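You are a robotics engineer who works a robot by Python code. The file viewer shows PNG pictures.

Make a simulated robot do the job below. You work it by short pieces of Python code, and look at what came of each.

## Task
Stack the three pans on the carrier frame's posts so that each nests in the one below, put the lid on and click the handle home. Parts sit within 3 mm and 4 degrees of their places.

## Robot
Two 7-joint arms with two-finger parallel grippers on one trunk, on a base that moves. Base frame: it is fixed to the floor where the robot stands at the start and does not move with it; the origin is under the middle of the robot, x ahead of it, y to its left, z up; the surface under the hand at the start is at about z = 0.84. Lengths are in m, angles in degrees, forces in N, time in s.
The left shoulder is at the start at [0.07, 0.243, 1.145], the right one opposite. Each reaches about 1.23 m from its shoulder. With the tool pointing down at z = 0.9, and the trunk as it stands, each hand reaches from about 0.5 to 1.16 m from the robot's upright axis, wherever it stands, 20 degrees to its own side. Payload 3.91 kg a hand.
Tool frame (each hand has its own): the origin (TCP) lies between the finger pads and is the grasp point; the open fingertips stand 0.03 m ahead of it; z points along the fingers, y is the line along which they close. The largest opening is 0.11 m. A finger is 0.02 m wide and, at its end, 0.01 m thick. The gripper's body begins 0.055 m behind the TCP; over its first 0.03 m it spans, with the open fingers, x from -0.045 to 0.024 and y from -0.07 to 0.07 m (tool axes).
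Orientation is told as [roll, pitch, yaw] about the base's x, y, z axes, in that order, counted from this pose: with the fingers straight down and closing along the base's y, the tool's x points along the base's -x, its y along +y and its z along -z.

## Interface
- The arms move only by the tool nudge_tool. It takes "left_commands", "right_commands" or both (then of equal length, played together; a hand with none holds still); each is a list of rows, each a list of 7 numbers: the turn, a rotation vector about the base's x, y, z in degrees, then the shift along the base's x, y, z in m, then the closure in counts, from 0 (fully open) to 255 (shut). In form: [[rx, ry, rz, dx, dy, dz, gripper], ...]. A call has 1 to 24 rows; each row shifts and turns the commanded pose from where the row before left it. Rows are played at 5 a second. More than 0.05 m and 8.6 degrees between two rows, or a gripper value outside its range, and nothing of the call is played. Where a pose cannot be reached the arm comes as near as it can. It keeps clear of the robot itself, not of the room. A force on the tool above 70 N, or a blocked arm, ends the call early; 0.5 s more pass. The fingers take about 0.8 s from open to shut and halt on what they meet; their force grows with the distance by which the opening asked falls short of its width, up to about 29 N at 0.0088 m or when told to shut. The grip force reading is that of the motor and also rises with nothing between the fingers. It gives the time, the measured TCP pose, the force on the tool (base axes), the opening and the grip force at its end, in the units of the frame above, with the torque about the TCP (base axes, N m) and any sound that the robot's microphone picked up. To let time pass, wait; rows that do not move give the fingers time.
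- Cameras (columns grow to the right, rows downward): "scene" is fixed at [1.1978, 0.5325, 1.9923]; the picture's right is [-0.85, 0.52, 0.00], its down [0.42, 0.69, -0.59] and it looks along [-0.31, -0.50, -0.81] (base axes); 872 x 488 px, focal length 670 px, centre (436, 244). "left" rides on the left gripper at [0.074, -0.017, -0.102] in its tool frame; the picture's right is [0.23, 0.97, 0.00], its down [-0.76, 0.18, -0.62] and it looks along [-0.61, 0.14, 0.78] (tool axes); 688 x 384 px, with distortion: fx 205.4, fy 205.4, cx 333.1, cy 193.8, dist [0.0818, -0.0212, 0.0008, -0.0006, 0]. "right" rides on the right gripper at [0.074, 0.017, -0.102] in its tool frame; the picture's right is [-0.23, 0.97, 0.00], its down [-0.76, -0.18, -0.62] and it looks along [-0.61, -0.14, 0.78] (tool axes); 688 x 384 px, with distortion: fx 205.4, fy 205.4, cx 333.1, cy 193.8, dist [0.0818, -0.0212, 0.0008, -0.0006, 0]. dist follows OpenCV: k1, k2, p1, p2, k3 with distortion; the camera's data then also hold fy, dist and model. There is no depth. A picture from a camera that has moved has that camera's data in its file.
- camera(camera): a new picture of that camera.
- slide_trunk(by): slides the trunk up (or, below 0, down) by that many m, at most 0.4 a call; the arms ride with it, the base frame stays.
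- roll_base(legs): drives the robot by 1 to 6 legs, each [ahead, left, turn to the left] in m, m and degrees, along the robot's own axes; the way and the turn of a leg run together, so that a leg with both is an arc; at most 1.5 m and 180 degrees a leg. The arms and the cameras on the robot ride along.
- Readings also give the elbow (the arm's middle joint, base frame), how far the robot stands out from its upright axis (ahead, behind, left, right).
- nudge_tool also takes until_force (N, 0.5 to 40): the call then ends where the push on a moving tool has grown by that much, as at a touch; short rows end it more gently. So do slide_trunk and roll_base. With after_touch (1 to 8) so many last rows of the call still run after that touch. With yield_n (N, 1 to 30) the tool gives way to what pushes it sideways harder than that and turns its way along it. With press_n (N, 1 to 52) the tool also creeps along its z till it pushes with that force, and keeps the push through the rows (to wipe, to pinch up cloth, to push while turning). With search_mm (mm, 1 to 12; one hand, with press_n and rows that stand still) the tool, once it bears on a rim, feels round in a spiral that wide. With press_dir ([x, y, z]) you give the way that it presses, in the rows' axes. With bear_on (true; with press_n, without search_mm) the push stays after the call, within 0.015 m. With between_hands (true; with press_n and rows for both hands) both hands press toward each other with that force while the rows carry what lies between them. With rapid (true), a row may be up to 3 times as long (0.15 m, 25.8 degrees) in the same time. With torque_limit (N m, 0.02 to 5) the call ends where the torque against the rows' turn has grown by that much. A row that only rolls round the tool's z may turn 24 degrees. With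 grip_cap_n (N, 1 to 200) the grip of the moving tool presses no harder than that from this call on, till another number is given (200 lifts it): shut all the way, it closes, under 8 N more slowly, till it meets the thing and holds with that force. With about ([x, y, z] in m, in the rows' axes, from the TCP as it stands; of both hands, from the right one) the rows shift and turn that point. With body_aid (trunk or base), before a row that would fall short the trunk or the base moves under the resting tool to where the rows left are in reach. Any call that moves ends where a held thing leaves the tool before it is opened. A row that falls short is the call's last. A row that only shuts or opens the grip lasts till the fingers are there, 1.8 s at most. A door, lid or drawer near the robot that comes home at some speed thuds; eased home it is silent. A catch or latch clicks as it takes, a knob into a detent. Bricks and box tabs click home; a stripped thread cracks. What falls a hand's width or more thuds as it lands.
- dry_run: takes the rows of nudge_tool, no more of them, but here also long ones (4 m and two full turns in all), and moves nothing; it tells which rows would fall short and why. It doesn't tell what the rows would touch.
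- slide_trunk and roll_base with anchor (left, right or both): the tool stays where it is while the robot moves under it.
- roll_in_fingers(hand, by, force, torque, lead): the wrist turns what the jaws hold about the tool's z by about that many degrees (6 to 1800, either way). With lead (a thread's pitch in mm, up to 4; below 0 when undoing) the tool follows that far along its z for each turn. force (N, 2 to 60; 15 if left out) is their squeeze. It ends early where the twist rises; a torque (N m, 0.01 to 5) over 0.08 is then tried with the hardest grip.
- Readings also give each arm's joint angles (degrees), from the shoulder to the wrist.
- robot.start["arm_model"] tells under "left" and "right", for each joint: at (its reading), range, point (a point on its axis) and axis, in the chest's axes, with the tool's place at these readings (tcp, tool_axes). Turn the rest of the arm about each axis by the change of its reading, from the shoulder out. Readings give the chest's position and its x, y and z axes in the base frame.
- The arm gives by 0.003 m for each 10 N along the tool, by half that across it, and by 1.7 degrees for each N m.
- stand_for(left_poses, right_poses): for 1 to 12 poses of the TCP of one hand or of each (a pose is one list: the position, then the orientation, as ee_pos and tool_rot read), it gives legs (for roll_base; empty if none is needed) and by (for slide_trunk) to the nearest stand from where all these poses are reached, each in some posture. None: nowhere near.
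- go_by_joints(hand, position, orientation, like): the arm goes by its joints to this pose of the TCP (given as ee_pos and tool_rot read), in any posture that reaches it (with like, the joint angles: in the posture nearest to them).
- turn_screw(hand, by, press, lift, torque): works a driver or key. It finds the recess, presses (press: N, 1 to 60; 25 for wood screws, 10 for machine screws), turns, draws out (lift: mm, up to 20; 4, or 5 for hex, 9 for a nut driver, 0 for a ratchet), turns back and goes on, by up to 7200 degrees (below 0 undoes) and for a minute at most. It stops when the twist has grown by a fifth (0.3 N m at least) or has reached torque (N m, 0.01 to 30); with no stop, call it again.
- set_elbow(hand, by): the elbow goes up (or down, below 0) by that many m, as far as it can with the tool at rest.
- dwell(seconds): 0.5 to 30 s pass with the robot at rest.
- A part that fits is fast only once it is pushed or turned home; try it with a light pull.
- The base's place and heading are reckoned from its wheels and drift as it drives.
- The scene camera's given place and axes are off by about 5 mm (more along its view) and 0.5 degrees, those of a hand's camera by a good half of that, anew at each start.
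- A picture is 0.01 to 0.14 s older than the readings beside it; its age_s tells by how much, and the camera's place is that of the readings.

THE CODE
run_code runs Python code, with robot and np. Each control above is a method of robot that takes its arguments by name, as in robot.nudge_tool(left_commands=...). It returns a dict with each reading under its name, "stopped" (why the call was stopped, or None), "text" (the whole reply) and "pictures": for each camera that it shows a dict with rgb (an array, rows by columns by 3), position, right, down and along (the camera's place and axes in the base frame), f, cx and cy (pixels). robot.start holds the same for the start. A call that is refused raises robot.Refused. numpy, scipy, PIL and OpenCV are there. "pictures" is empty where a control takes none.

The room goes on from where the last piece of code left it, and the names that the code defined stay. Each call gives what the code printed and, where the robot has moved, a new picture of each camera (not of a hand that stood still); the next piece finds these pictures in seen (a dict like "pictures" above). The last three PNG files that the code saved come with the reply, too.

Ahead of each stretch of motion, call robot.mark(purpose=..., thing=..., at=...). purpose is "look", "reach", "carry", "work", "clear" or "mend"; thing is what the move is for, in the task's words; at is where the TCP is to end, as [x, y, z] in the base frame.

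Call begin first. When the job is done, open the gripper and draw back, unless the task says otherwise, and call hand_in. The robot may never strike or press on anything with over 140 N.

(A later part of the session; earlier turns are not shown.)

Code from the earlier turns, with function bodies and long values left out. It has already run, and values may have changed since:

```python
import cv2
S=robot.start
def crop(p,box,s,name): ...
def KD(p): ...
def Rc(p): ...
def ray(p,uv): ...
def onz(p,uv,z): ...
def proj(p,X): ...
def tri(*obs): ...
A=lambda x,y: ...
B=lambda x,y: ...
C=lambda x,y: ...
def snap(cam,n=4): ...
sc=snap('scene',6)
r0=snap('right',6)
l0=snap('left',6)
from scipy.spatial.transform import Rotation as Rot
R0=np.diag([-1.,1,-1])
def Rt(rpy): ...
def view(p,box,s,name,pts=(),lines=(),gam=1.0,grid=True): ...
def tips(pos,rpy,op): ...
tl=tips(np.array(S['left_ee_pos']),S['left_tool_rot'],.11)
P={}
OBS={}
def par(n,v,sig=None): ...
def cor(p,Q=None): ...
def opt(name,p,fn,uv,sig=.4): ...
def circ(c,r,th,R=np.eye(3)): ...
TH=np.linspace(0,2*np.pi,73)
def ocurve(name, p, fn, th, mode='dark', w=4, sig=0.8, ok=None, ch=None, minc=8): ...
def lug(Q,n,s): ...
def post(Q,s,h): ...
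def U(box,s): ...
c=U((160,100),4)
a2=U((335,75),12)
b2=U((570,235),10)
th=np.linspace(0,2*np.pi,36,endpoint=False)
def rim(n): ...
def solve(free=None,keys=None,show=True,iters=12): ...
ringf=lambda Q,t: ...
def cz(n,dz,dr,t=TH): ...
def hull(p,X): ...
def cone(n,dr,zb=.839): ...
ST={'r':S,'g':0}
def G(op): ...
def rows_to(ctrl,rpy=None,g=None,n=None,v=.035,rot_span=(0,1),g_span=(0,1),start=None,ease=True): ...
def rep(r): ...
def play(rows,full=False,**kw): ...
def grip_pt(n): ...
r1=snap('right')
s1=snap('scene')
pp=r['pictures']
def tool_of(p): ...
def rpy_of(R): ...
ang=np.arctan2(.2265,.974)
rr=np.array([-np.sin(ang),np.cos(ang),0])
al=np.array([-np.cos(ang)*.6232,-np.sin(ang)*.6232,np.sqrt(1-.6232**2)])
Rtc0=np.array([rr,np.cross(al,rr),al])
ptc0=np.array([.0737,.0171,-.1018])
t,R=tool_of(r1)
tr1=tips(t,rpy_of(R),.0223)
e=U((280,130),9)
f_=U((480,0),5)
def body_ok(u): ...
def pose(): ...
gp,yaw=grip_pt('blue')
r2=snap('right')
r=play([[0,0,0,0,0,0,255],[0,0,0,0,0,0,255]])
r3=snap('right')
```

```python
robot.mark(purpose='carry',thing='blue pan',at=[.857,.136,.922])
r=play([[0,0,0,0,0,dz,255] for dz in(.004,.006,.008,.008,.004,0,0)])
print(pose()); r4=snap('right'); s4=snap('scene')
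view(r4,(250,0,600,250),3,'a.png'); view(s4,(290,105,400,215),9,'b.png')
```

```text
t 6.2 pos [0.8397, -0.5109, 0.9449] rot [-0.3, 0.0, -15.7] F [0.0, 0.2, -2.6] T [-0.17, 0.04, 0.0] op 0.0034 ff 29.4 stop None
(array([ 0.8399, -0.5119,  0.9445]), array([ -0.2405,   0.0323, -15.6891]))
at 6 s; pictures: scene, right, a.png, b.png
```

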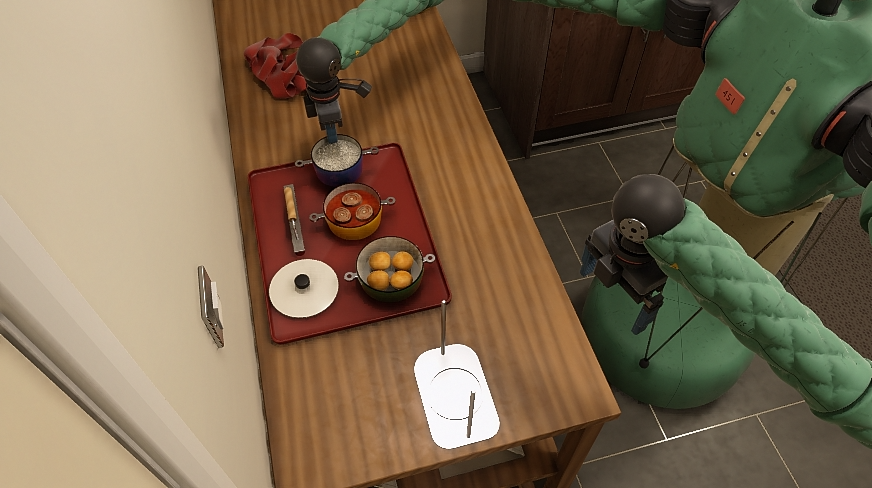

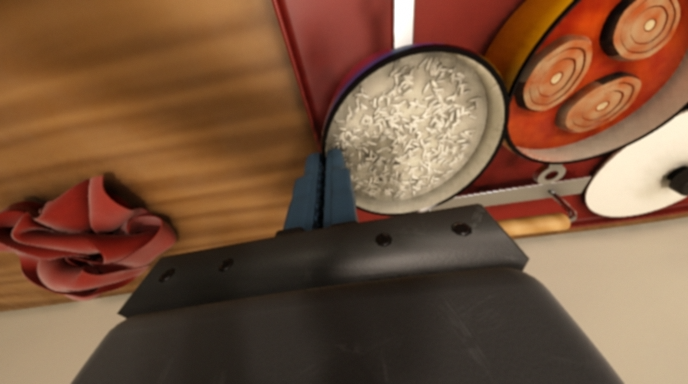

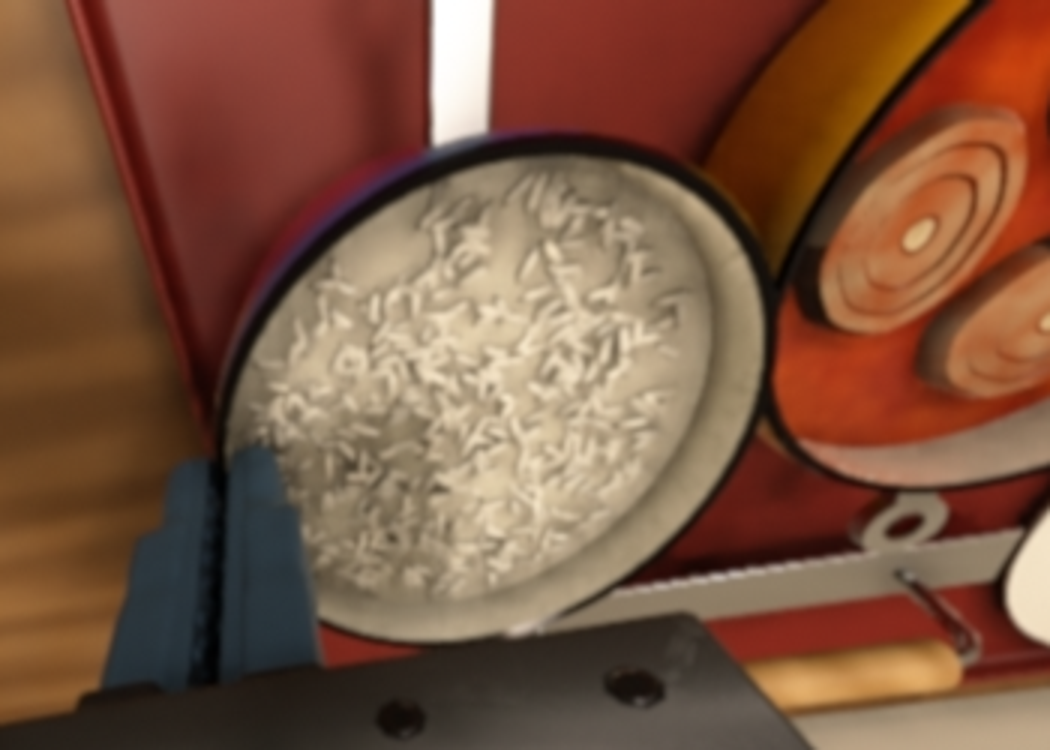

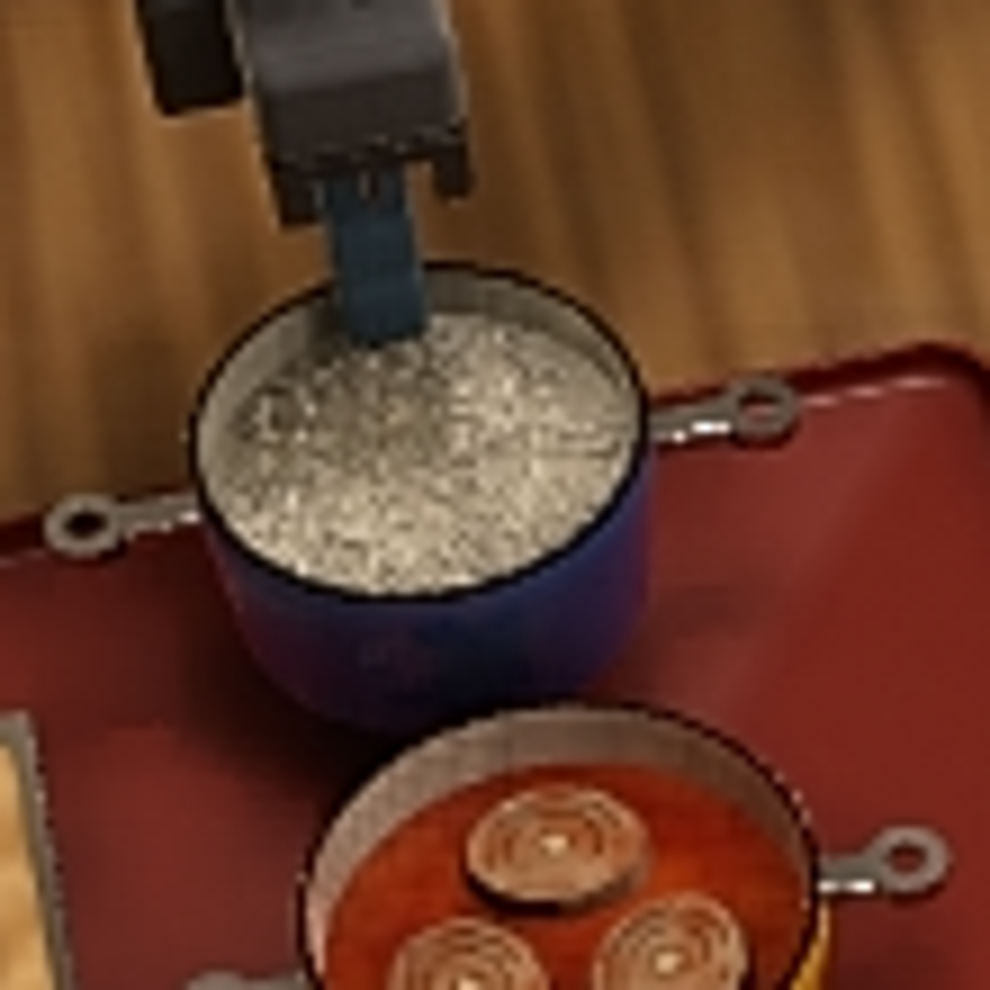

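```python
def fix(p,name,rd):
    t,R=tool_of(p); e=(rpy_of(R)+np.array(rd[1]))/2; t=(t+np.array(rd[0]))/2; R=Rt(e)
    p['t'],p['R'],p['e']=t,R,e; p['position']=t+R@ptc0; p['right'],p['down'],p['along']=Rtc0@R.T; p.pop('_R',None)
    p['nz']='n_'+name; par('n_'+name,np.zeros(3),.0005)
def cor(p,Q=None):
    Q=Q or P; e=Q[p['cam']]
    if '_R' not in p: p['_R']=Rc(p)
    R=p['_R']; q={k:v for k,v in p.items() if k!='_R'}
    q['position']=p['position']+R.T@e[:3]+(Q[p['nz']] if 'nz' in p else 0); R2=cv2.Rodrigues(np.ascontiguousarray(e[3:]))[0]@R
    q['right'],q['down'],q['along']=R2; return q
fix(r0,'r0',(S['right_ee_pos'],S['right_tool_rot']))
fix(r1,'r1',([0.8366,-0.5104,0.9603],[.1,-.1,-15.7]))
fix(r2,'r2',([0.8401,-0.5096,0.9206],[.2,-.2,-15.6]))
fix(r4,'r4',([0.8397,-0.5109,0.9449],[-.3,0,-15.7]))
def T(p,Q,X): return np.atleast_2d(X)@p['R'].T+p['t']+Q[p['nz']]
opt('rt',r0,lambda Q:T(r0,Q,[[0,-.055,.03],[0,.055,.03]]),[c(384,317),c(983,185)],1.)
opt('st',sc,lambda Q:np.r_[T(r0,Q,[[0,-.055,.03],[0,.065,.03]]),[tl[1][:2].mean(0),tl[0][2:4].mean(0)]],[a2(243,293),a2(598,742),b2(192,398),b2(708,978)],.8)
e_=U((280,130),9)
opt('rt1',r1,lambda Q:T(r1,Q,[[0,-.01115,.03],[.01,.01615,.03]]),[e_(283,330),e_(603,148)],1.)
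opt('st1',s1,lambda Q:T(r1,Q,[[0,.02115,.03]]),[U((305,95),12)(353,547)],.7)
# held pan: pose in the tool frame
def H(p,Q,h,X):
    a=Q[h]; R=R0@cv2.Rodrigues(np.ascontiguousarray(a[3:]))[0]
    return T(p,Q,np.atleast_2d(X)@R.T+a[:3])
def hlugs(p,Q,h,ss=(-1,1)): return H(p,Q,h,[[s*Q['L'][0],0,-Q['lugd'][0]] for s in ss])
def hrim(p,h,n): return lambda Q,t:H(p,Q,h,circ([0,0,0],Q[n][3],t))
def neck_mid(p,rows,x0,x1):
    out=[]
    for v in rows:
        g=p['rgb'][v-1:v+2,x0:x1,1].astype(float).mean(0); xs=np.arange(0,len(g)-1,.05); gi=np.interp(xs,np.arange(len(g)),g)
        m=xs[gi>(g.max()+g.min())/2]; out.append((x0+(m[0]+m[-1])/2,v))
    return np.array(out)
def oline(name,p,fn,uv,sig=.5):
    uv=np.array(uv,float)
    def f(Q):
        X=np.array(fn(Q)); q=cor(p,Q); nrm=np.cross(X[0]-q['position'],X[1]-q['position']); nrm/=np.linalg.norm(nrm)
        return np.array([ray(q,u)[1]@nrm for u in uv])*p['f']/sig
    OBS[name]=f
par('hb',[-.002,.0546,.021,0,0,-.03],[.01,.01,.01,.03,.02,.1])
g_=U((290,105),9)
opt('s4l',s4,lambda Q:hlugs(r4,Q,'hb'),[g_(763,408),g_(86,524)],.25)
oline('r4n',r4,lambda Q:hlugs(r4,Q,'hb',(-.7,-.9)),neck_mid(r4,[5,38],380,430))
oline('r2n',r2,lambda Q:[lug(Q,'blue',-.7),lug(Q,'blue',-.9)],neck_mid(r2,[5,38],375,425))
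fing=lambda u:not(300<u[0]<362 and u[1]>143)
for it in range(2):
    ocurve('rim r2b',r2,rim('blue'),th,ok=lambda u:not(330<u[0]<372 and u[1]>142) and body_ok(u),minc=2)
    ocurve('rim r2y',r2,rim('yel'),th,minc=2)
    ocurve('rim r4y',r4,rim('yel'),th,minc=2)
    u4=ocurve('rim r4',r4,hrim(r4,'hb','blue'),th,ok=lambda u:fing(u) and body_ok(u),minc=2)
    v4=ocurve('rim s4',s4,hrim(r4,'hb','blue'),th,w=2.5,sig=.6,ok=lambda u:not(324<u[0]<339 and u[1]<145))
    solve(show=it==1,iters=7)
view(r4,(250,0,600,250),3,'a.png',pts=u4,lines=[proj(cor(r4),hrim(r4,'hb','blue')(P,TH)),proj(cor(r4),hlugs(r4,P,'hb',(-.7,-.9)))])
view(s4,(290,105,400,215),9,'b.png',pts=proj(cor(s4),hlugs(r4,P,'hb')),lines=[proj(cor(s4),hrim(r4,'hb','blue')(P,TH))])
```

```text
scene [ 0.0028  0.0031  0.0027 -0.0047  0.0065  0.0072] +- [0.0029 0.0027 0.0024 0.0022 0.0021 0.0017]
left [ 0.0015  0.0033  0.0058 -0.0026  0.0011 -0.003 ] +- [0.0006 0.0007 0.0011 0.0028 0.0018 0.0017]
right [ 0.0053  0.0001  0.0017 -0.0061  0.0044 -0.0047] +- [0.0004 0.0004 0.0008 0.0016 0.0016 0.0017]
blue [ 0.8544 -0.4591  0.8992  0.0547 -0.2738] +- [0.0006 0.0005 0.0009 0.0001 0.0032]
yel [ 0.8847 -0.332   0.8943  0.0604 -0.2664] +- [0.0006 0.0005 0.0009 0.0001 0.0037]
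green [ 0.888  -0.1615  0.8904  0.0667 -0.2728] +- [0.0006 0.0005 0.0009 0.0002 0.004 ]
L [0.083] +- [0.0002]
lugd [0.0129] +- [0.0003]
frame [0.9091 0.1209 0.8405 1.297 ] +- [0.0011 0.0009 0.0017 0.0069]
ph [0.1914] +- [0.0027]
ring [0.048 0.003] +- [0.01  0.002]
knob [ 1.0508 -0.2273  0.8725] +- [0.0012 0.0012 0.0018]
y0 [ 0.8745 -0.3568  0.8826] +- [0.0006 0.0006 0.001 ]
y1 [ 0.868  -0.3107  0.8827] +- [0.0006 0.0006 0.001 ]
y2 [ 0.9111 -0.3286  0.8825] +- [0.0007 0.0006 0.001 ]
lid [ 1.0517 -0.2265  0.8466  0.0696] +- [0.0008 0.0006 0.001  0.0002]
n_r0 [0.0011 0.0014 0.0001] +- [0.0004 0.0004 0.0004]
n_r1 [ 0.0004 -0.0002 -0.0004] +- [0.0003 0.0003 0.0003]
n_r2 [-0.0007 -0.0001  0.0001] +- [0.0003 0.0003 0.0003]
n_r4 [-0.0003 -0.0001  0.0001] +- [0.0003 0.0003 0.0003]
hb [-0.0019  0.054   0.0227 -0.0039  0.0001 -0.0306] +- [0.0005 0.0004 0.0009 0.0066 0.0051 0.0042]
{'sb': 0.7, 'sy': 0.4, 'sg': 0.5, 'rb': 2.6, 'ry': 1.4, 'rg': 0.5, 'lg': 0.5, 'sp': 0.3, 'lp': 0.4, 'rp': 0.4, 'lt': 0.5, 'rt': 0.6, 'st': 0.5, 'sk': 0.1, 'rk': 0.3, 'lk': 0.2, 'sy0': 0.4, 'ry0': 0.2, 'sy1': 0.7, 'ry1': 0.1, 'sy2': 0.8, 'ry2': 0.2, 'rim sblue': 0.5, 'rim rblue': 0.5, 'rim syel': 0.5, 'rim ryel': 0.5, 'rim sgreen': 0.4, 'rim rgreen': 0.6, 'rim lyel': 0.6, 'rim lgreen': 0.4, 'lid s': 0.2, 'lid r': 0.3, 'lid l': 1.0, 'rt1': 0.6, 'st1': 1.2, 'r1l': 1.2, 'r1y': 0.3, 'rim r1b': 0.9, 'rim r1y': 0.9, 'lid r1': 0.3, 's4l': 1.3, 'r4n': 0.2, 'r2n': 0.1, 'rim r2b': 0.8, 'rim r2y': 1.1, 'rim r4y': 0.9, 'rim r4': 0.2, 'rim s4': 0.3}
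at 6 s; pictures: a.png, b.png
```

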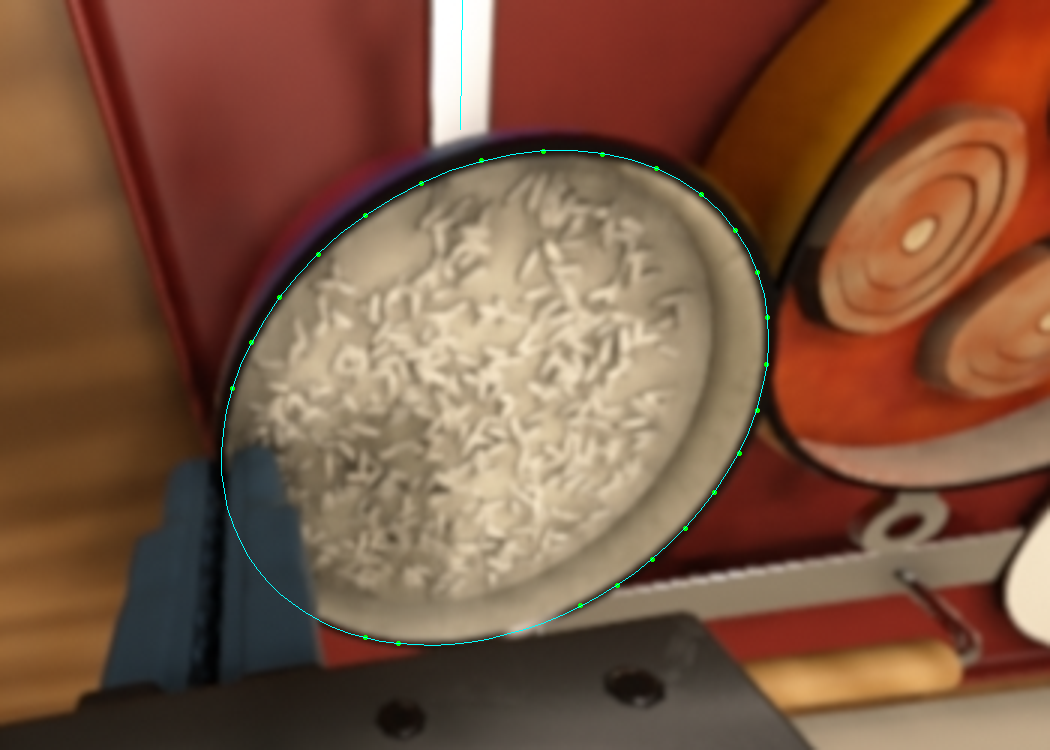

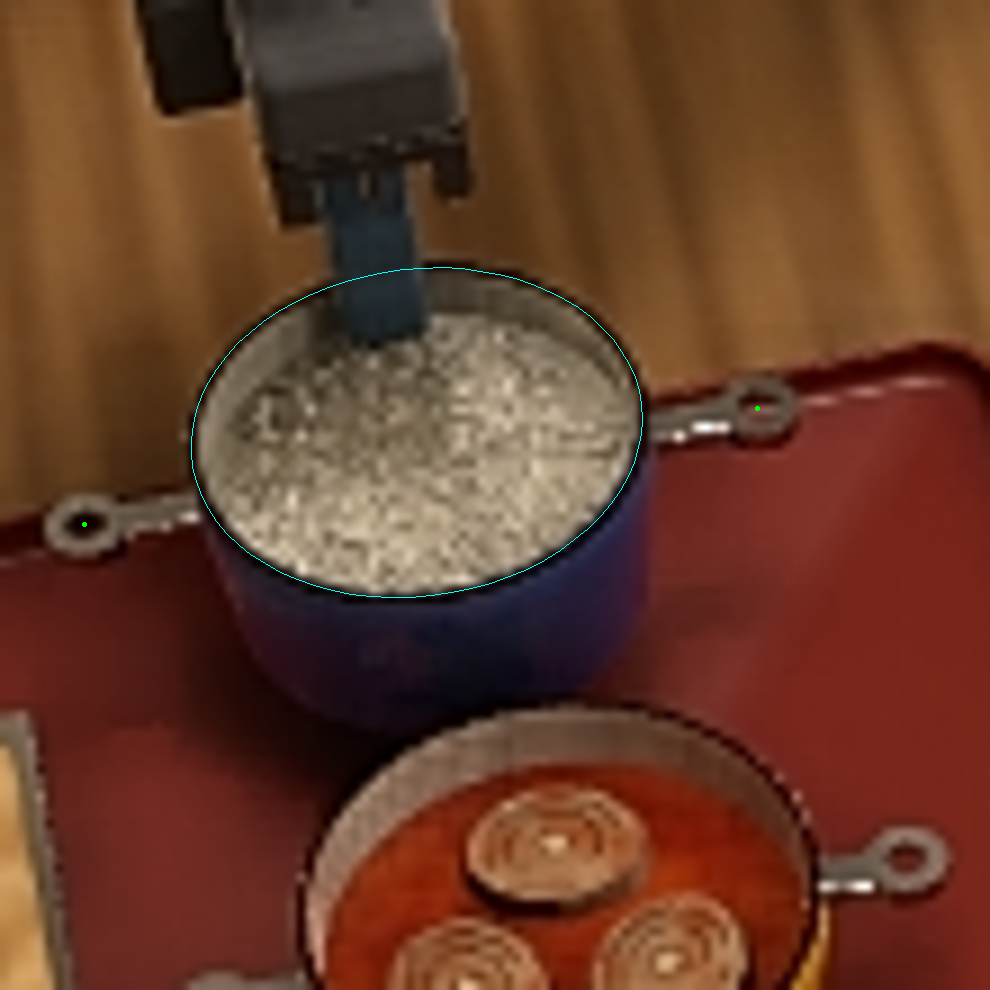

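```python
par('bead',.0012,.0006); par('pb',[0,0,0],.3)
def inner(p,fn):
    k={'scene':0,'right':1,'left':2}[p['cam']]
    def f(Q,t):
        X=fn(Q,t); tg=fn(Q,t+1e-3)-X; d=X-p['position']; m=np.cross(tg,d); m/=np.linalg.norm(m,axis=1)[:,None]
        return X+m*(Q['bead'][0]+Q['pb'][k]*(d@p['along'])[:,None]/p['f'])
    return f
RIMS={}
def orim(name,p,fn,ok=None,w=None):
    RIMS[name]=(p,fn,ok,w)
    return ocurve(name,p,inner(p,fn),th,mode='up',w=w or (2 if p['cam']=='scene' else 4),sig=.6,ok=ok,minc=10)
okr=lambda u:fing(u) and body_ok(u)
for it in range(2):
    for n in('blue','yel','green'):
        us=orim('rim s'+n,sc,rim(n)); orim('rim r'+n,r0,rim(n),ok=lambda u:not(400<u[0]<455 and u[1]>125),w=2.5)
    for n in('yel','green'): orim('rim l'+n,l0,rim(n),w=2.5)
    orim('rim r1b',r1,rim('blue'),ok=lambda u:not(335<u[0]<372 and u[1]>142)); orim('rim r1y',r1,rim('yel'))
    orim('rim r2b',r2,rim('blue'),ok=lambda u:not(330<u[0]<372 and u[1]>142) and body_ok(u)); orim('rim r2y',r2,rim('yel')); uy=orim('rim r4y',r4,rim('yel'))
    u4=orim('rim r4',r4,hrim(r4,'hb','blue'),ok=okr); orim('rim s4',s4,hrim(r4,'hb','blue'),ok=lambda u:not(324<u[0]<339 and u[1]<145))
    print(len(us),len(u4),len(uy))
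    if it==0: view(r4,(250,0,688,250),3,'a.png',pts=list(u4)+list(uy),lines=[proj(cor(r4),inner(r4,hrim(r4,'hb','blue'))(P,TH))])
    if len(u4)<20: break
    solve(show=it==1,iters=7)
```

```text
35 26 20
35 26 20
scene [ 0.0016  0.0058  0.0036 -0.0074  0.0053  0.006 ] +- [0.0029 0.0027 0.0024 0.0022 0.0021 0.0017]
left [ 0.0019  0.003   0.0056 -0.0007  0.0033 -0.004 ] +- [0.0006 0.0007 0.0011 0.0027 0.0018 0.0016]
right [ 0.005   0.0001  0.0016 -0.0056  0.0026 -0.0048] +- [0.0004 0.0004 0.0008 0.0015 0.0016 0.0016]
blue [ 0.8529 -0.459   0.9012  0.0521 -0.2724] +- [0.0006 0.0005 0.0009 0.0004 0.0032]
yel [ 0.8841 -0.3327  0.8954  0.0577 -0.2637] +- [0.0005 0.0005 0.0009 0.0004 0.0038]
green [ 0.8871 -0.162   0.8913  0.0642 -0.2743] +- [0.0006 0.0005 0.0009 0.0004 0.0039]
L [0.0828] +- [0.0002]
lugd [0.0131] +- [0.0003]
frame [0.9089 0.1204 0.8416 1.2947] +- [0.001  0.0009 0.0017 0.0069]
ph [0.1902] +- [0.0027]
ring [0.048 0.003] +- [0.01  0.002]
knob [ 1.0498 -0.2278  0.8737] +- [0.0012 0.0012 0.0018]
y0 [ 0.8736 -0.3573  0.8839] +- [0.0006 0.0006 0.001 ]
y1 [ 0.8672 -0.3113  0.8838] +- [0.0006 0.0006 0.001 ]
y2 [ 0.9102 -0.329   0.8837] +- [0.0007 0.0006 0.001 ]
lid [ 1.0505 -0.2269  0.848   0.0695] +- [0.0008 0.0006 0.001  0.0002]
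n_r0 [0.0005 0.0004 0.0004] +- [0.0004 0.0004 0.0004]
n_r1 [ 0.0003 -0.0002 -0.0004] +- [0.0003 0.0003 0.0003]
n_r2 [-0.0007 -0.0001  0.0002] +- [0.0003 0.0003 0.0003]
n_r4 [-0.      0.0001 -0.0003] +- [0.0003 0.0003 0.0003]
hb [-0.0003  0.0536  0.0206 -0.0051  0.0029 -0.0306] +- [0.0005 0.0004 0.0009 0.0056 0.0048 0.0042]
bead [-0.0009] +- [0.0003]
pb [0.0347 0.1551 0.0201] +- [0.0632 0.073  0.0723]
{'sb': 0.4, 'sy': 0.9, 'sg': 0.6, 'rb': 2.0, 'ry': 1.5, 'rg': 0.4, 'lg': 0.4, 'sp': 0.3, 'lp': 0.4, 'rp': 0.6, 'lt': 0.6, 'rt': 0.6, 'st': 0.5, 'sk': 0.1, 'rk': 0.3, 'lk': 0.3, 'sy0': 0.1, 'ry0': 0.2, 'sy1': 0.2, 'ry1': 0.2, 'sy2': 0.6, 'ry2': 0.1, 'rim sblue': 0.5, 'rim rblue': 0.5, 'rim syel': 0.3, 'rim ryel': 0.6, 'rim sgreen': 0.2, 'rim rgreen': 0.9, 'rim lyel': 0.5, 'rim lgreen': 0.4, 'lid s': 0.2, 'lid r': 0.4, 'lid l': 1.0, 'rt1': 0.6, 'st1': 0.4, 'r1l': 1.4, 'r1y': 0.2, 'rim r1b': 1.1, 'rim r1y': 0.6, 'lid r1': 0.3, 's4l': 1.2, 'r4n': 0.3, 'r2n': 0.2, 'rim r2b': 0.9, 'rim r2y': 0.9, 'rim r4y': 0.8, 'rim r4': 0.7, 'rim s4': 0.2}
at 6 s; pictures: a.png
```

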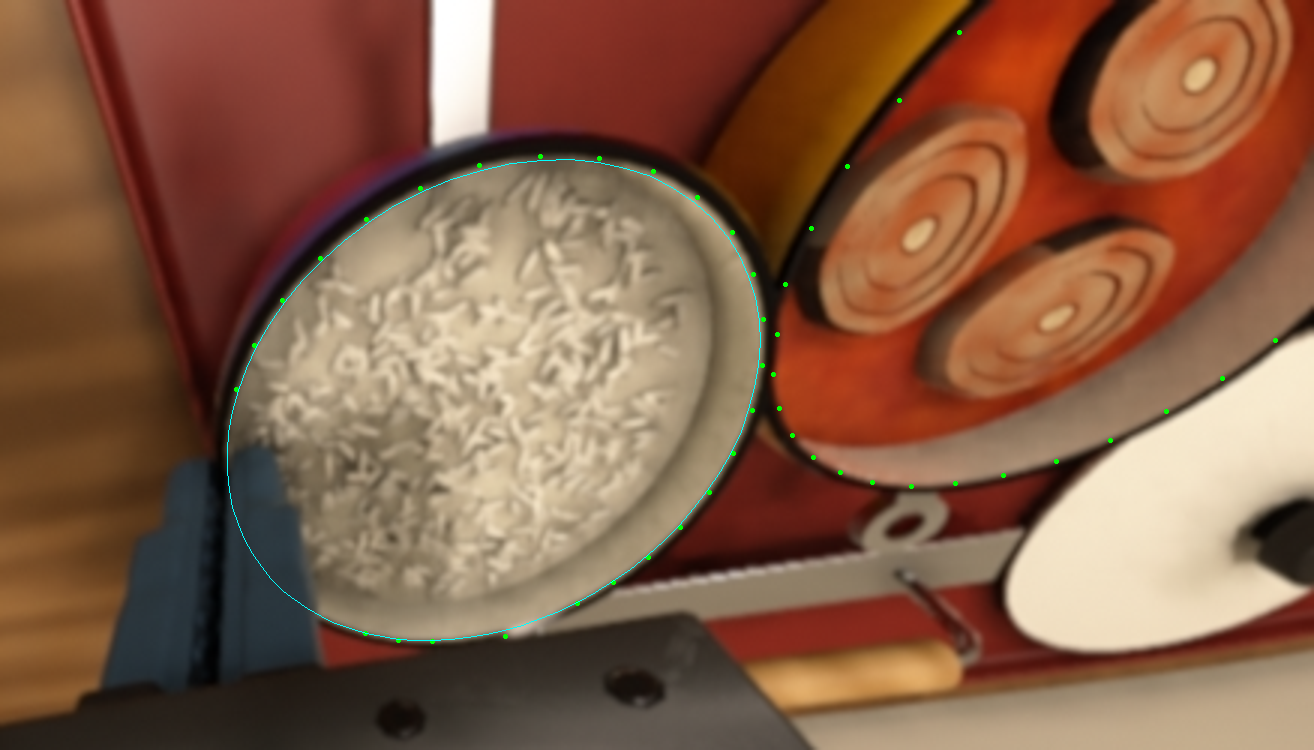

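```python
par('bead',0,.0001)
solve(show=False,iters=7)
for n in('blue','yel','green','frame','ph','hb','L','lugd','right'): print(n,P[n])
def grip_pt(n):
    a=P[n]; r_=a[3]+.0011; return np.array([a[0]+r_*np.sin(a[4]),a[1]-r_*np.cos(a[4]),a[2]]),np.degrees(a[4])
def pose():
    p=robot.camera(camera='right')['pictures']['right']; t,R=tool_of(p); r=ST['r']
    return (t+np.array(r['right_ee_pos']))/2,(rpy_of(R)+np.array(r['right_tool_rot']))/2
def look(name):
    p=snap('right'); fix(p,name,(ST['r']['right_ee_pos'],ST['r']['right_tool_rot'])); return p,snap('scene')
def place_pose(h,zrim):
    a=P[h]; Rp=Rot.from_euler('z',P['frame'][3]-np.pi).as_matrix(); R=Rp@(R0@cv2.Rodrigues(a[3:].copy())[0]).T
    return np.array([*P['frame'][:2],zrim])-R@a[:3],rpy_of(R)
ztip=P['frame'][2]+P['ph'][0]
tg,e=place_pose('hb',ztip+.013+.016); print(tg,e)
p0,_=pose()
rows=rows_to([p0+[0,0,.13],[.85,-.25,1.16],[tg[0],tg[1],1.165],tg],e,255,v=.04,rot_span=(.1,.8))
print(len(rows)); X=p0+np.cumsum(np.array(rows)[:,3:6],0); print(np.c_[X,np.cumsum(np.array(rows)[:,2])])
```

```text
blue [ 0.8529 -0.4591  0.9012  0.0529 -0.2726]
yel [ 0.884  -0.3329  0.8952  0.0585 -0.2643]
green [ 0.8871 -0.1621  0.891   0.065  -0.2738]
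frame [0.9087 0.1202 0.8409 1.2951]
ph [0.1904]
hb [-0.0004  0.0535  0.0205 -0.006   0.0028 -0.0307]
L [0.0829]
lugd [0.0132]
right [ 0.0053  0.0002  0.0018 -0.0067  0.0042 -0.0038]
[0.8568 0.1337 1.0805] [   0.3436   -0.1653 -104.0364]
27
[[  0.8398  -0.5114   0.9476  -0.    ]
 [  0.8398  -0.5111   0.9563  -0.    ]
 [  0.8398  -0.51     0.9707  -0.    ]
 [  0.84    -0.5067   0.9907  -0.    ]
 [  0.8403  -0.4993   1.0157  -0.    ]
 [  0.8408  -0.4849   1.044   -3.9913]
 [  0.8418  -0.4608   1.0727  -9.9899]
 [  0.843   -0.4294   1.0958 -16.2191]
 [  0.8444  -0.3942   1.1126 -22.4484]
 [  0.8458  -0.357    1.1246 -28.6776]
 [  0.8471  -0.3192   1.1344 -34.9069]
 [  0.8483  -0.281    1.1424 -41.1362]
 [  0.8494  -0.2425   1.1489 -47.3654]
 [  0.8504  -0.2037   1.1539 -53.5947]
 [  0.8513  -0.1648   1.1576 -59.8239]
 [  0.8521  -0.1258   1.1603 -66.0532]
 [  0.8529  -0.0868   1.1619 -72.2824]
 [  0.8536  -0.0477   1.1626 -78.5117]
 [  0.8543  -0.0087   1.1615 -84.7409]
 [  0.855    0.0302   1.1577 -88.3401]
 [  0.8556   0.067    1.1499 -88.3401]
 [  0.8561   0.0965   1.1381 -88.3401]
 [  0.8565   0.1173   1.1226 -88.3401]
 [  0.8567   0.1286   1.1059 -88.3401]
 [  0.8568   0.1328   1.092  -88.3401]
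 [  0.8568   0.1337   1.0834 -88.3401]
 [  0.8568   0.1337   1.0805 -88.3401]]
at 6 s; pictures: none, as the robot has not moved
```

```python
rows=rows_to([p0+[0,0,.13],[.85,-.25,1.16],[tg[0],tg[1],1.165],tg],e,255,n=24,rot_span=(.1,.8))
print(robot.dry_run(right_commands=rows)['text'])
r=play(rows,full=True)
r5,s5=look('r5'); l5=snap('left'); print(r5['t'],r5['e'])
def postlines(p): return [proj(cor(p),[post(P,s,h) for h in np.linspace(0,P['ph'][0],12)]) for s in(-1,1)]
view(s5,(390,260,560,460),6,'a.png',pts=list(proj(cor(s5),hlugs(r5,P,'hb'))),lines=[proj(cor(s5),hrim(r5,'hb','blue')(P,TH))])
view(r5,(250,0,600,250),3,'b.png',lines=[proj(cor(r5),hrim(r5,'hb','blue')(P,TH)),proj(cor(r5),ringf(P,TH))]+postlines(r5))
```

```text
every row is in reach
clock: 12.1
left_ee_pos: [0.6941, 0.2166, 1.145]
left_tool_rot: [0.0, 0.1, 0.0]
left_ft_force: [-0.9, 0.0, 1.0]
left_torque: [0.02, 0.03, 0.02]
left_opening: 0.1101
left_finger_force: 0.0
left_joint angles: [84.5, 46.1, -59.7, 112.2, 96.1, -115.7, 66.4]
left_elbow: [0.4698, 0.6086, 1.1269]
right_ee_pos: [0.8551, 0.1339, 1.0805]
right_tool_rot: [0.6, -0.1, -104.1]
right_ft_force: [-0.3, -0.7, -3.2]
right_torque: [0.06, 0.17, 0.02]
right_opening: 0.0038
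right_finger_force: 28.8
right_joint angles: [98.5, 10.7, -87.5, 75.9, -83.9, 95.6, -10.2]
right_elbow: [0.6038, -0.3052, 1.2238]
right joints allow a turn about the tool's z of: [180.0, -160.0]
trunk travel left (down, up): [-0.59, 0.35]
robot x, y, heading: [-0.0036, 0.0001, -0.0]
stands out: [0.915, 0.27, 0.708, 0.384]
chest position: [0.0129, 0.0039, 1.1418]
chest axes: [[0.9999, 0.0, -0.0113], [0.0, 1.0, -0.0027], [0.0113, 0.0027, 0.9999]]
[0.8552 0.1337 1.0807] [   0.558    -0.0766 -104.07  ]
at 12 s; pictures: scene, right, a.png, b.png
```

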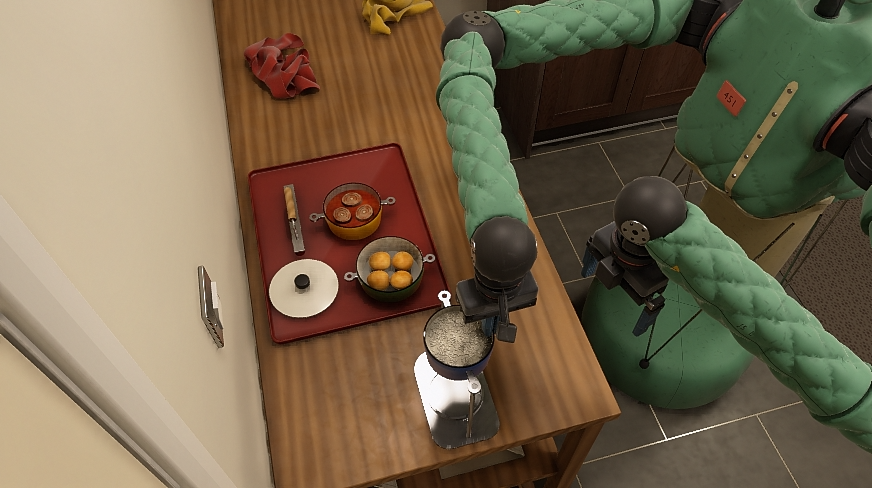

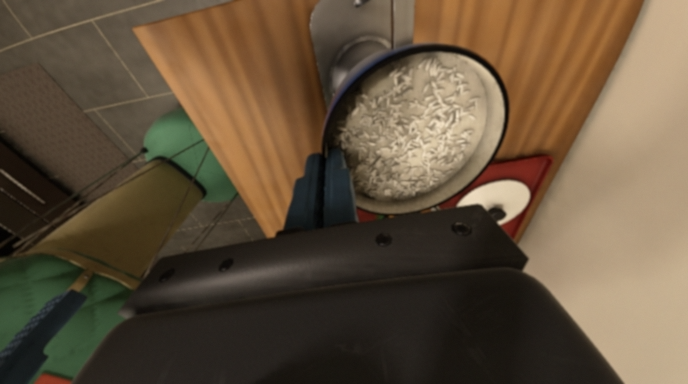

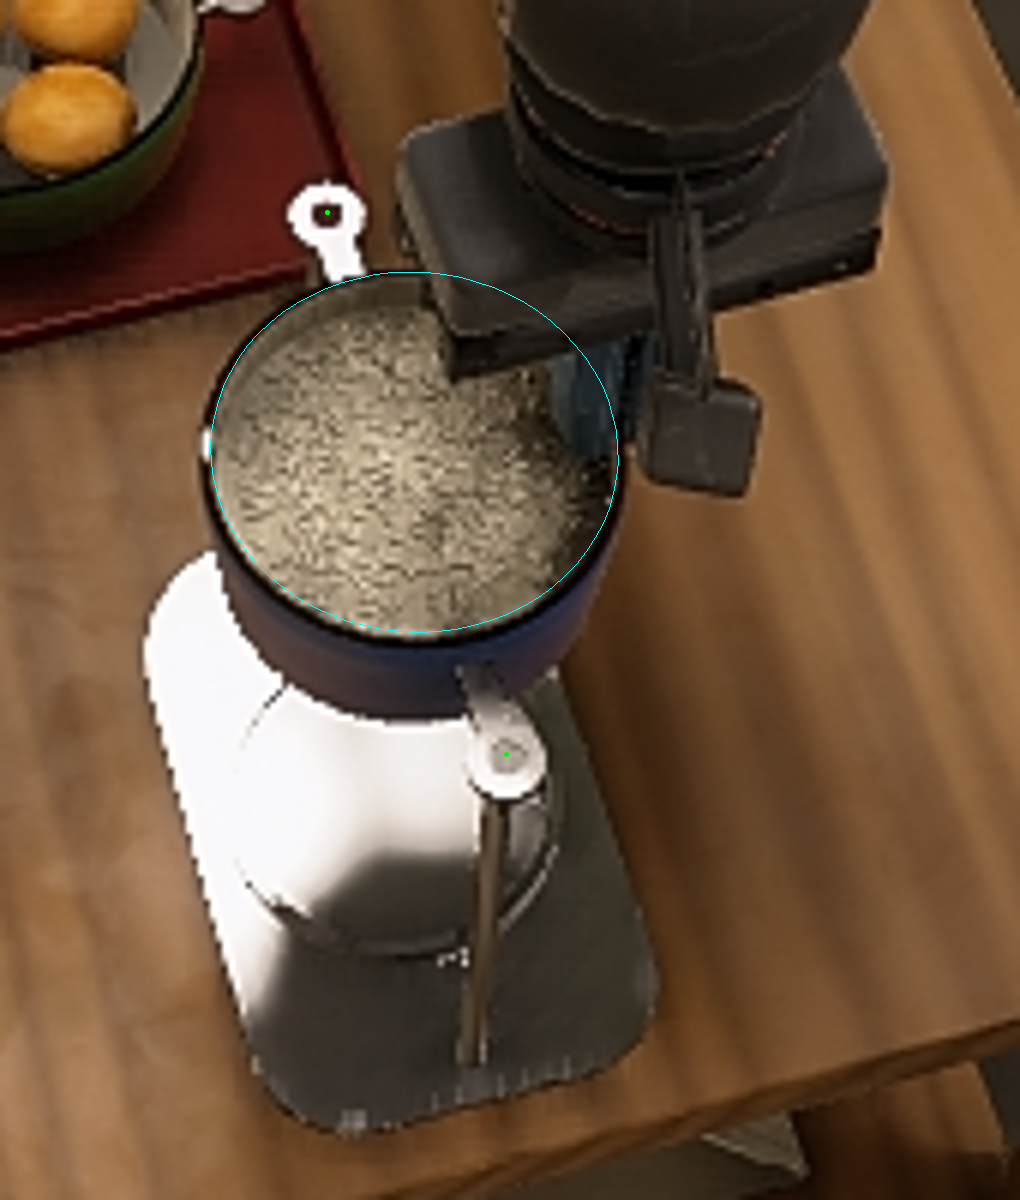

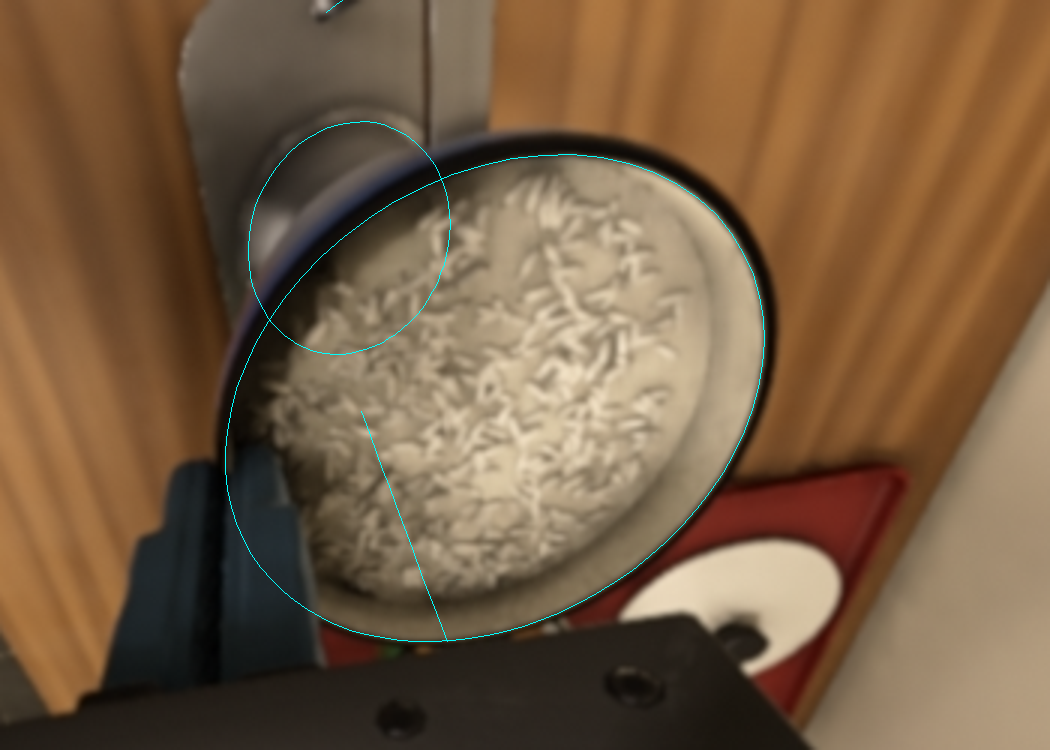

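```python
h_=U((390,260),6)
opt('s5l',s5,lambda Q:hlugs(r5,Q,'hb'),[h_(327,214),h_(507,757)],.25)
opt('r5p',r5,lambda Q:[post(Q,1,0)],[U((250,0),3)(322,9)],.7)
orim('rim r5',r5,hrim(r5,'hb','blue'),ok=lambda u:okr(u) and u[0]>385)
orim('rim s5',s5,hrim(r5,'hb','blue'),ok=lambda u:u[0]<450 or (u[1]>350))
ocurve('lid r5',r5,rim('lid'),th,mode='edge',ch=[0,0,1],w=3,ok=lambda u:u[1]<200 or u[0]>510)
view(sc,(430,295,460,360),16,'a.png',lines=postlines(sc))
view(sc,(455,380,490,445),16,'b.png',lines=postlines(sc))
view(l0,(235,130,330,225),11,'c.png',lines=postlines(l0)+[proj(cor(l0),circ(P['frame'][:3]+[0,0,.004],.051,TH))])
```

```text
at 12 s; pictures: a.png, b.png, c.png
```

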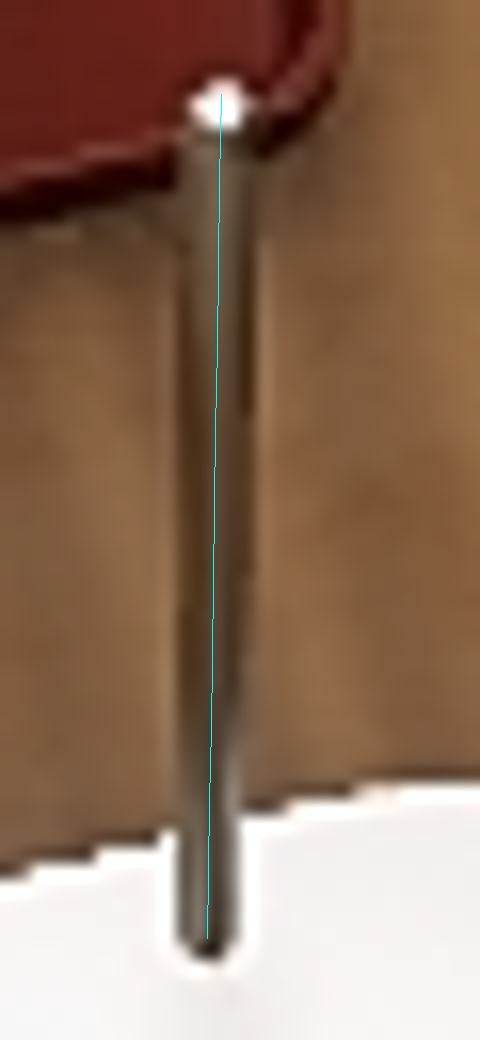

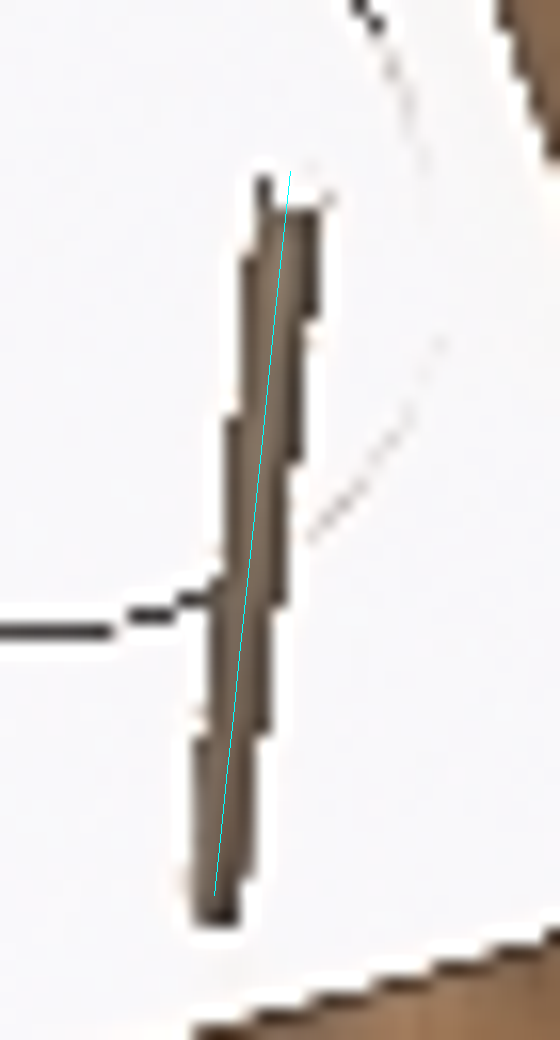

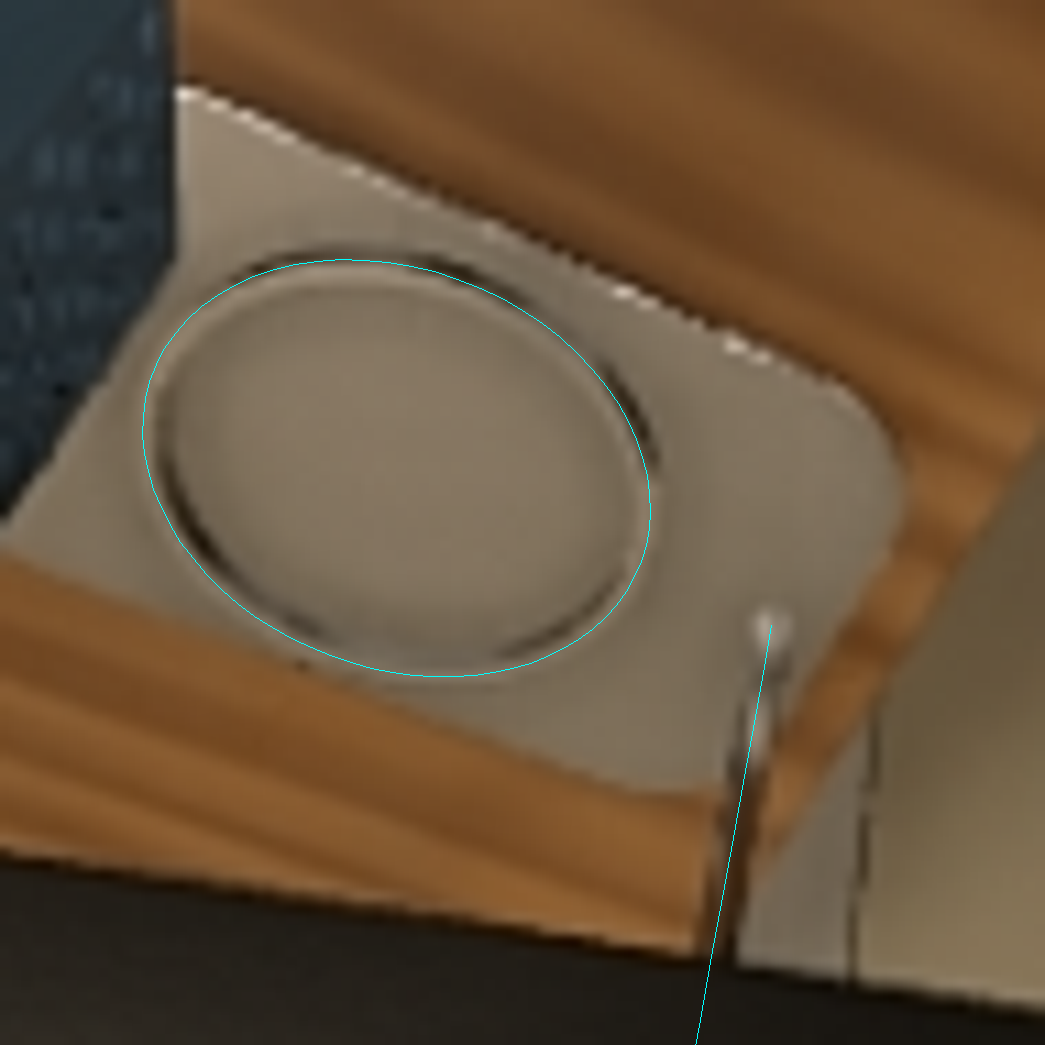

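```python
i_=U((430,295),16);j_=U((455,380),16)
oline('spl1',sc,lambda Q:[post(Q,-1,0),post(Q,-1,.19)],[i_(217,320),i_(207,900)],.3)
oline('spl2',sc,lambda Q:[post(Q,1,0),post(Q,1,.19)],[j_(280,288),j_(216,890)],.3)
oline('lpl2',l0,lambda Q:[post(Q,1,0),post(Q,1,.19)],[U((235,130),11)(720,920)],.3)
solve(show=False,iters=7)
for n in('frame','ph','hb','L','lugd','right','n_r5'): print(n,P[n])
print({k:round(float(np.sqrt(np.mean(np.ravel(OBS[k](P))**2))),1) for k in list(OBS)[-9:]})
def err(p,h):
    L=hlugs(p,P,h,(1,-1)); Pp=np.array([post(P,s,P['ph'][0]) for s in(-1,1)])
    d=(Pp-L); v=L[1]-L[0]; dy=np.degrees(P['frame'][3]-np.arctan2(v[1],v[0]))
    print('post-lug',d,'yaw',dy); return d.mean(0),dy
d,dy=err(r5,'hb')
```

```text
frame [0.9091 0.1207 0.8414 1.297 ]
ph [0.1925]
hb [-0.0005  0.0538  0.021  -0.0038  0.0029 -0.033 ]
L [0.0829]
lugd [0.0133]
right [ 0.0053 -0.0005  0.0018 -0.0036  0.0029 -0.0063]
n_r5 [ 0.0003 -0.      0.0003]
{'rim s4': 0.2, 's5l': 269.4, 'r5p': 0.6, 'rim r5': 0.3, 'rim s5': 0.6, 'lid r5': 0.6, 'spl1': 0.1, 'spl2': 0.2, 'lpl2': 0.0}
post-lug [[ 0.0016  0.0006 -0.0133]
 [ 0.0009  0.0008 -0.0136]] yaw 0.2672458314169223
at 12 s; pictures: none, as the robot has not moved
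```

```python
opt('s5l',s5,lambda Q:hlugs(r5,Q,'hb',(1,-1)),[h_(327,214),h_(507,757)],.25)
solve(show=False,iters=7)
for n in('frame','ph','hb'): print(n,P[n])
d,dy=err(r5,'hb')
assert np.linalg.norm(d[:2])<.004
rows=[[0,0,float(dy),float(d[0]),float(d[1]),-.003,255]]+[[0,0,0,0,0,-.0025,255]]*11
r=play(rows,until_force=3)
r6,s6=look('r6'); print(r6['t'],r6['e']); err(r6,'hb')
view(s6,(410,280,520,460),6,'a.png')
view(r6,(250,0,600,250),3,'b.png',lines=[proj(cor(r6),hrim(r6,'hb','blue')(P,TH))]+postlines(r6))
```

```text
frame [0.9092 0.1206 0.8412 1.2966]
ph [0.1922]
hb [-0.0005  0.0539  0.021  -0.0049  0.0012 -0.0294]
post-lug [[ 0.0014  0.0005 -0.0141]
 [ 0.0013  0.0006 -0.0141]] yaw 0.04301800724152232
t 14.5 pos [0.8572, 0.135, 1.0615] rot [0.6, -0.1, -104.1] F [0.5, 0.5, -2.6] T [0.05, 0.2, 0.0] op 0.0038 ff 28.8 stop stopped in row 10 (right hand): the force on the tool changed by as much as was asked; the commanded pose now lies on the row's line, as far along as the tool got
[0.8572 0.1342 1.0613] [   0.5996   -0.0901 -104.1297]
post-lug [[-0.0003  0.0001  0.0056]
 [-0.0006  0.0002  0.0057]] yaw 0.10267273364048225
at 15 s; pictures: scene, right, a.png, b.png
```

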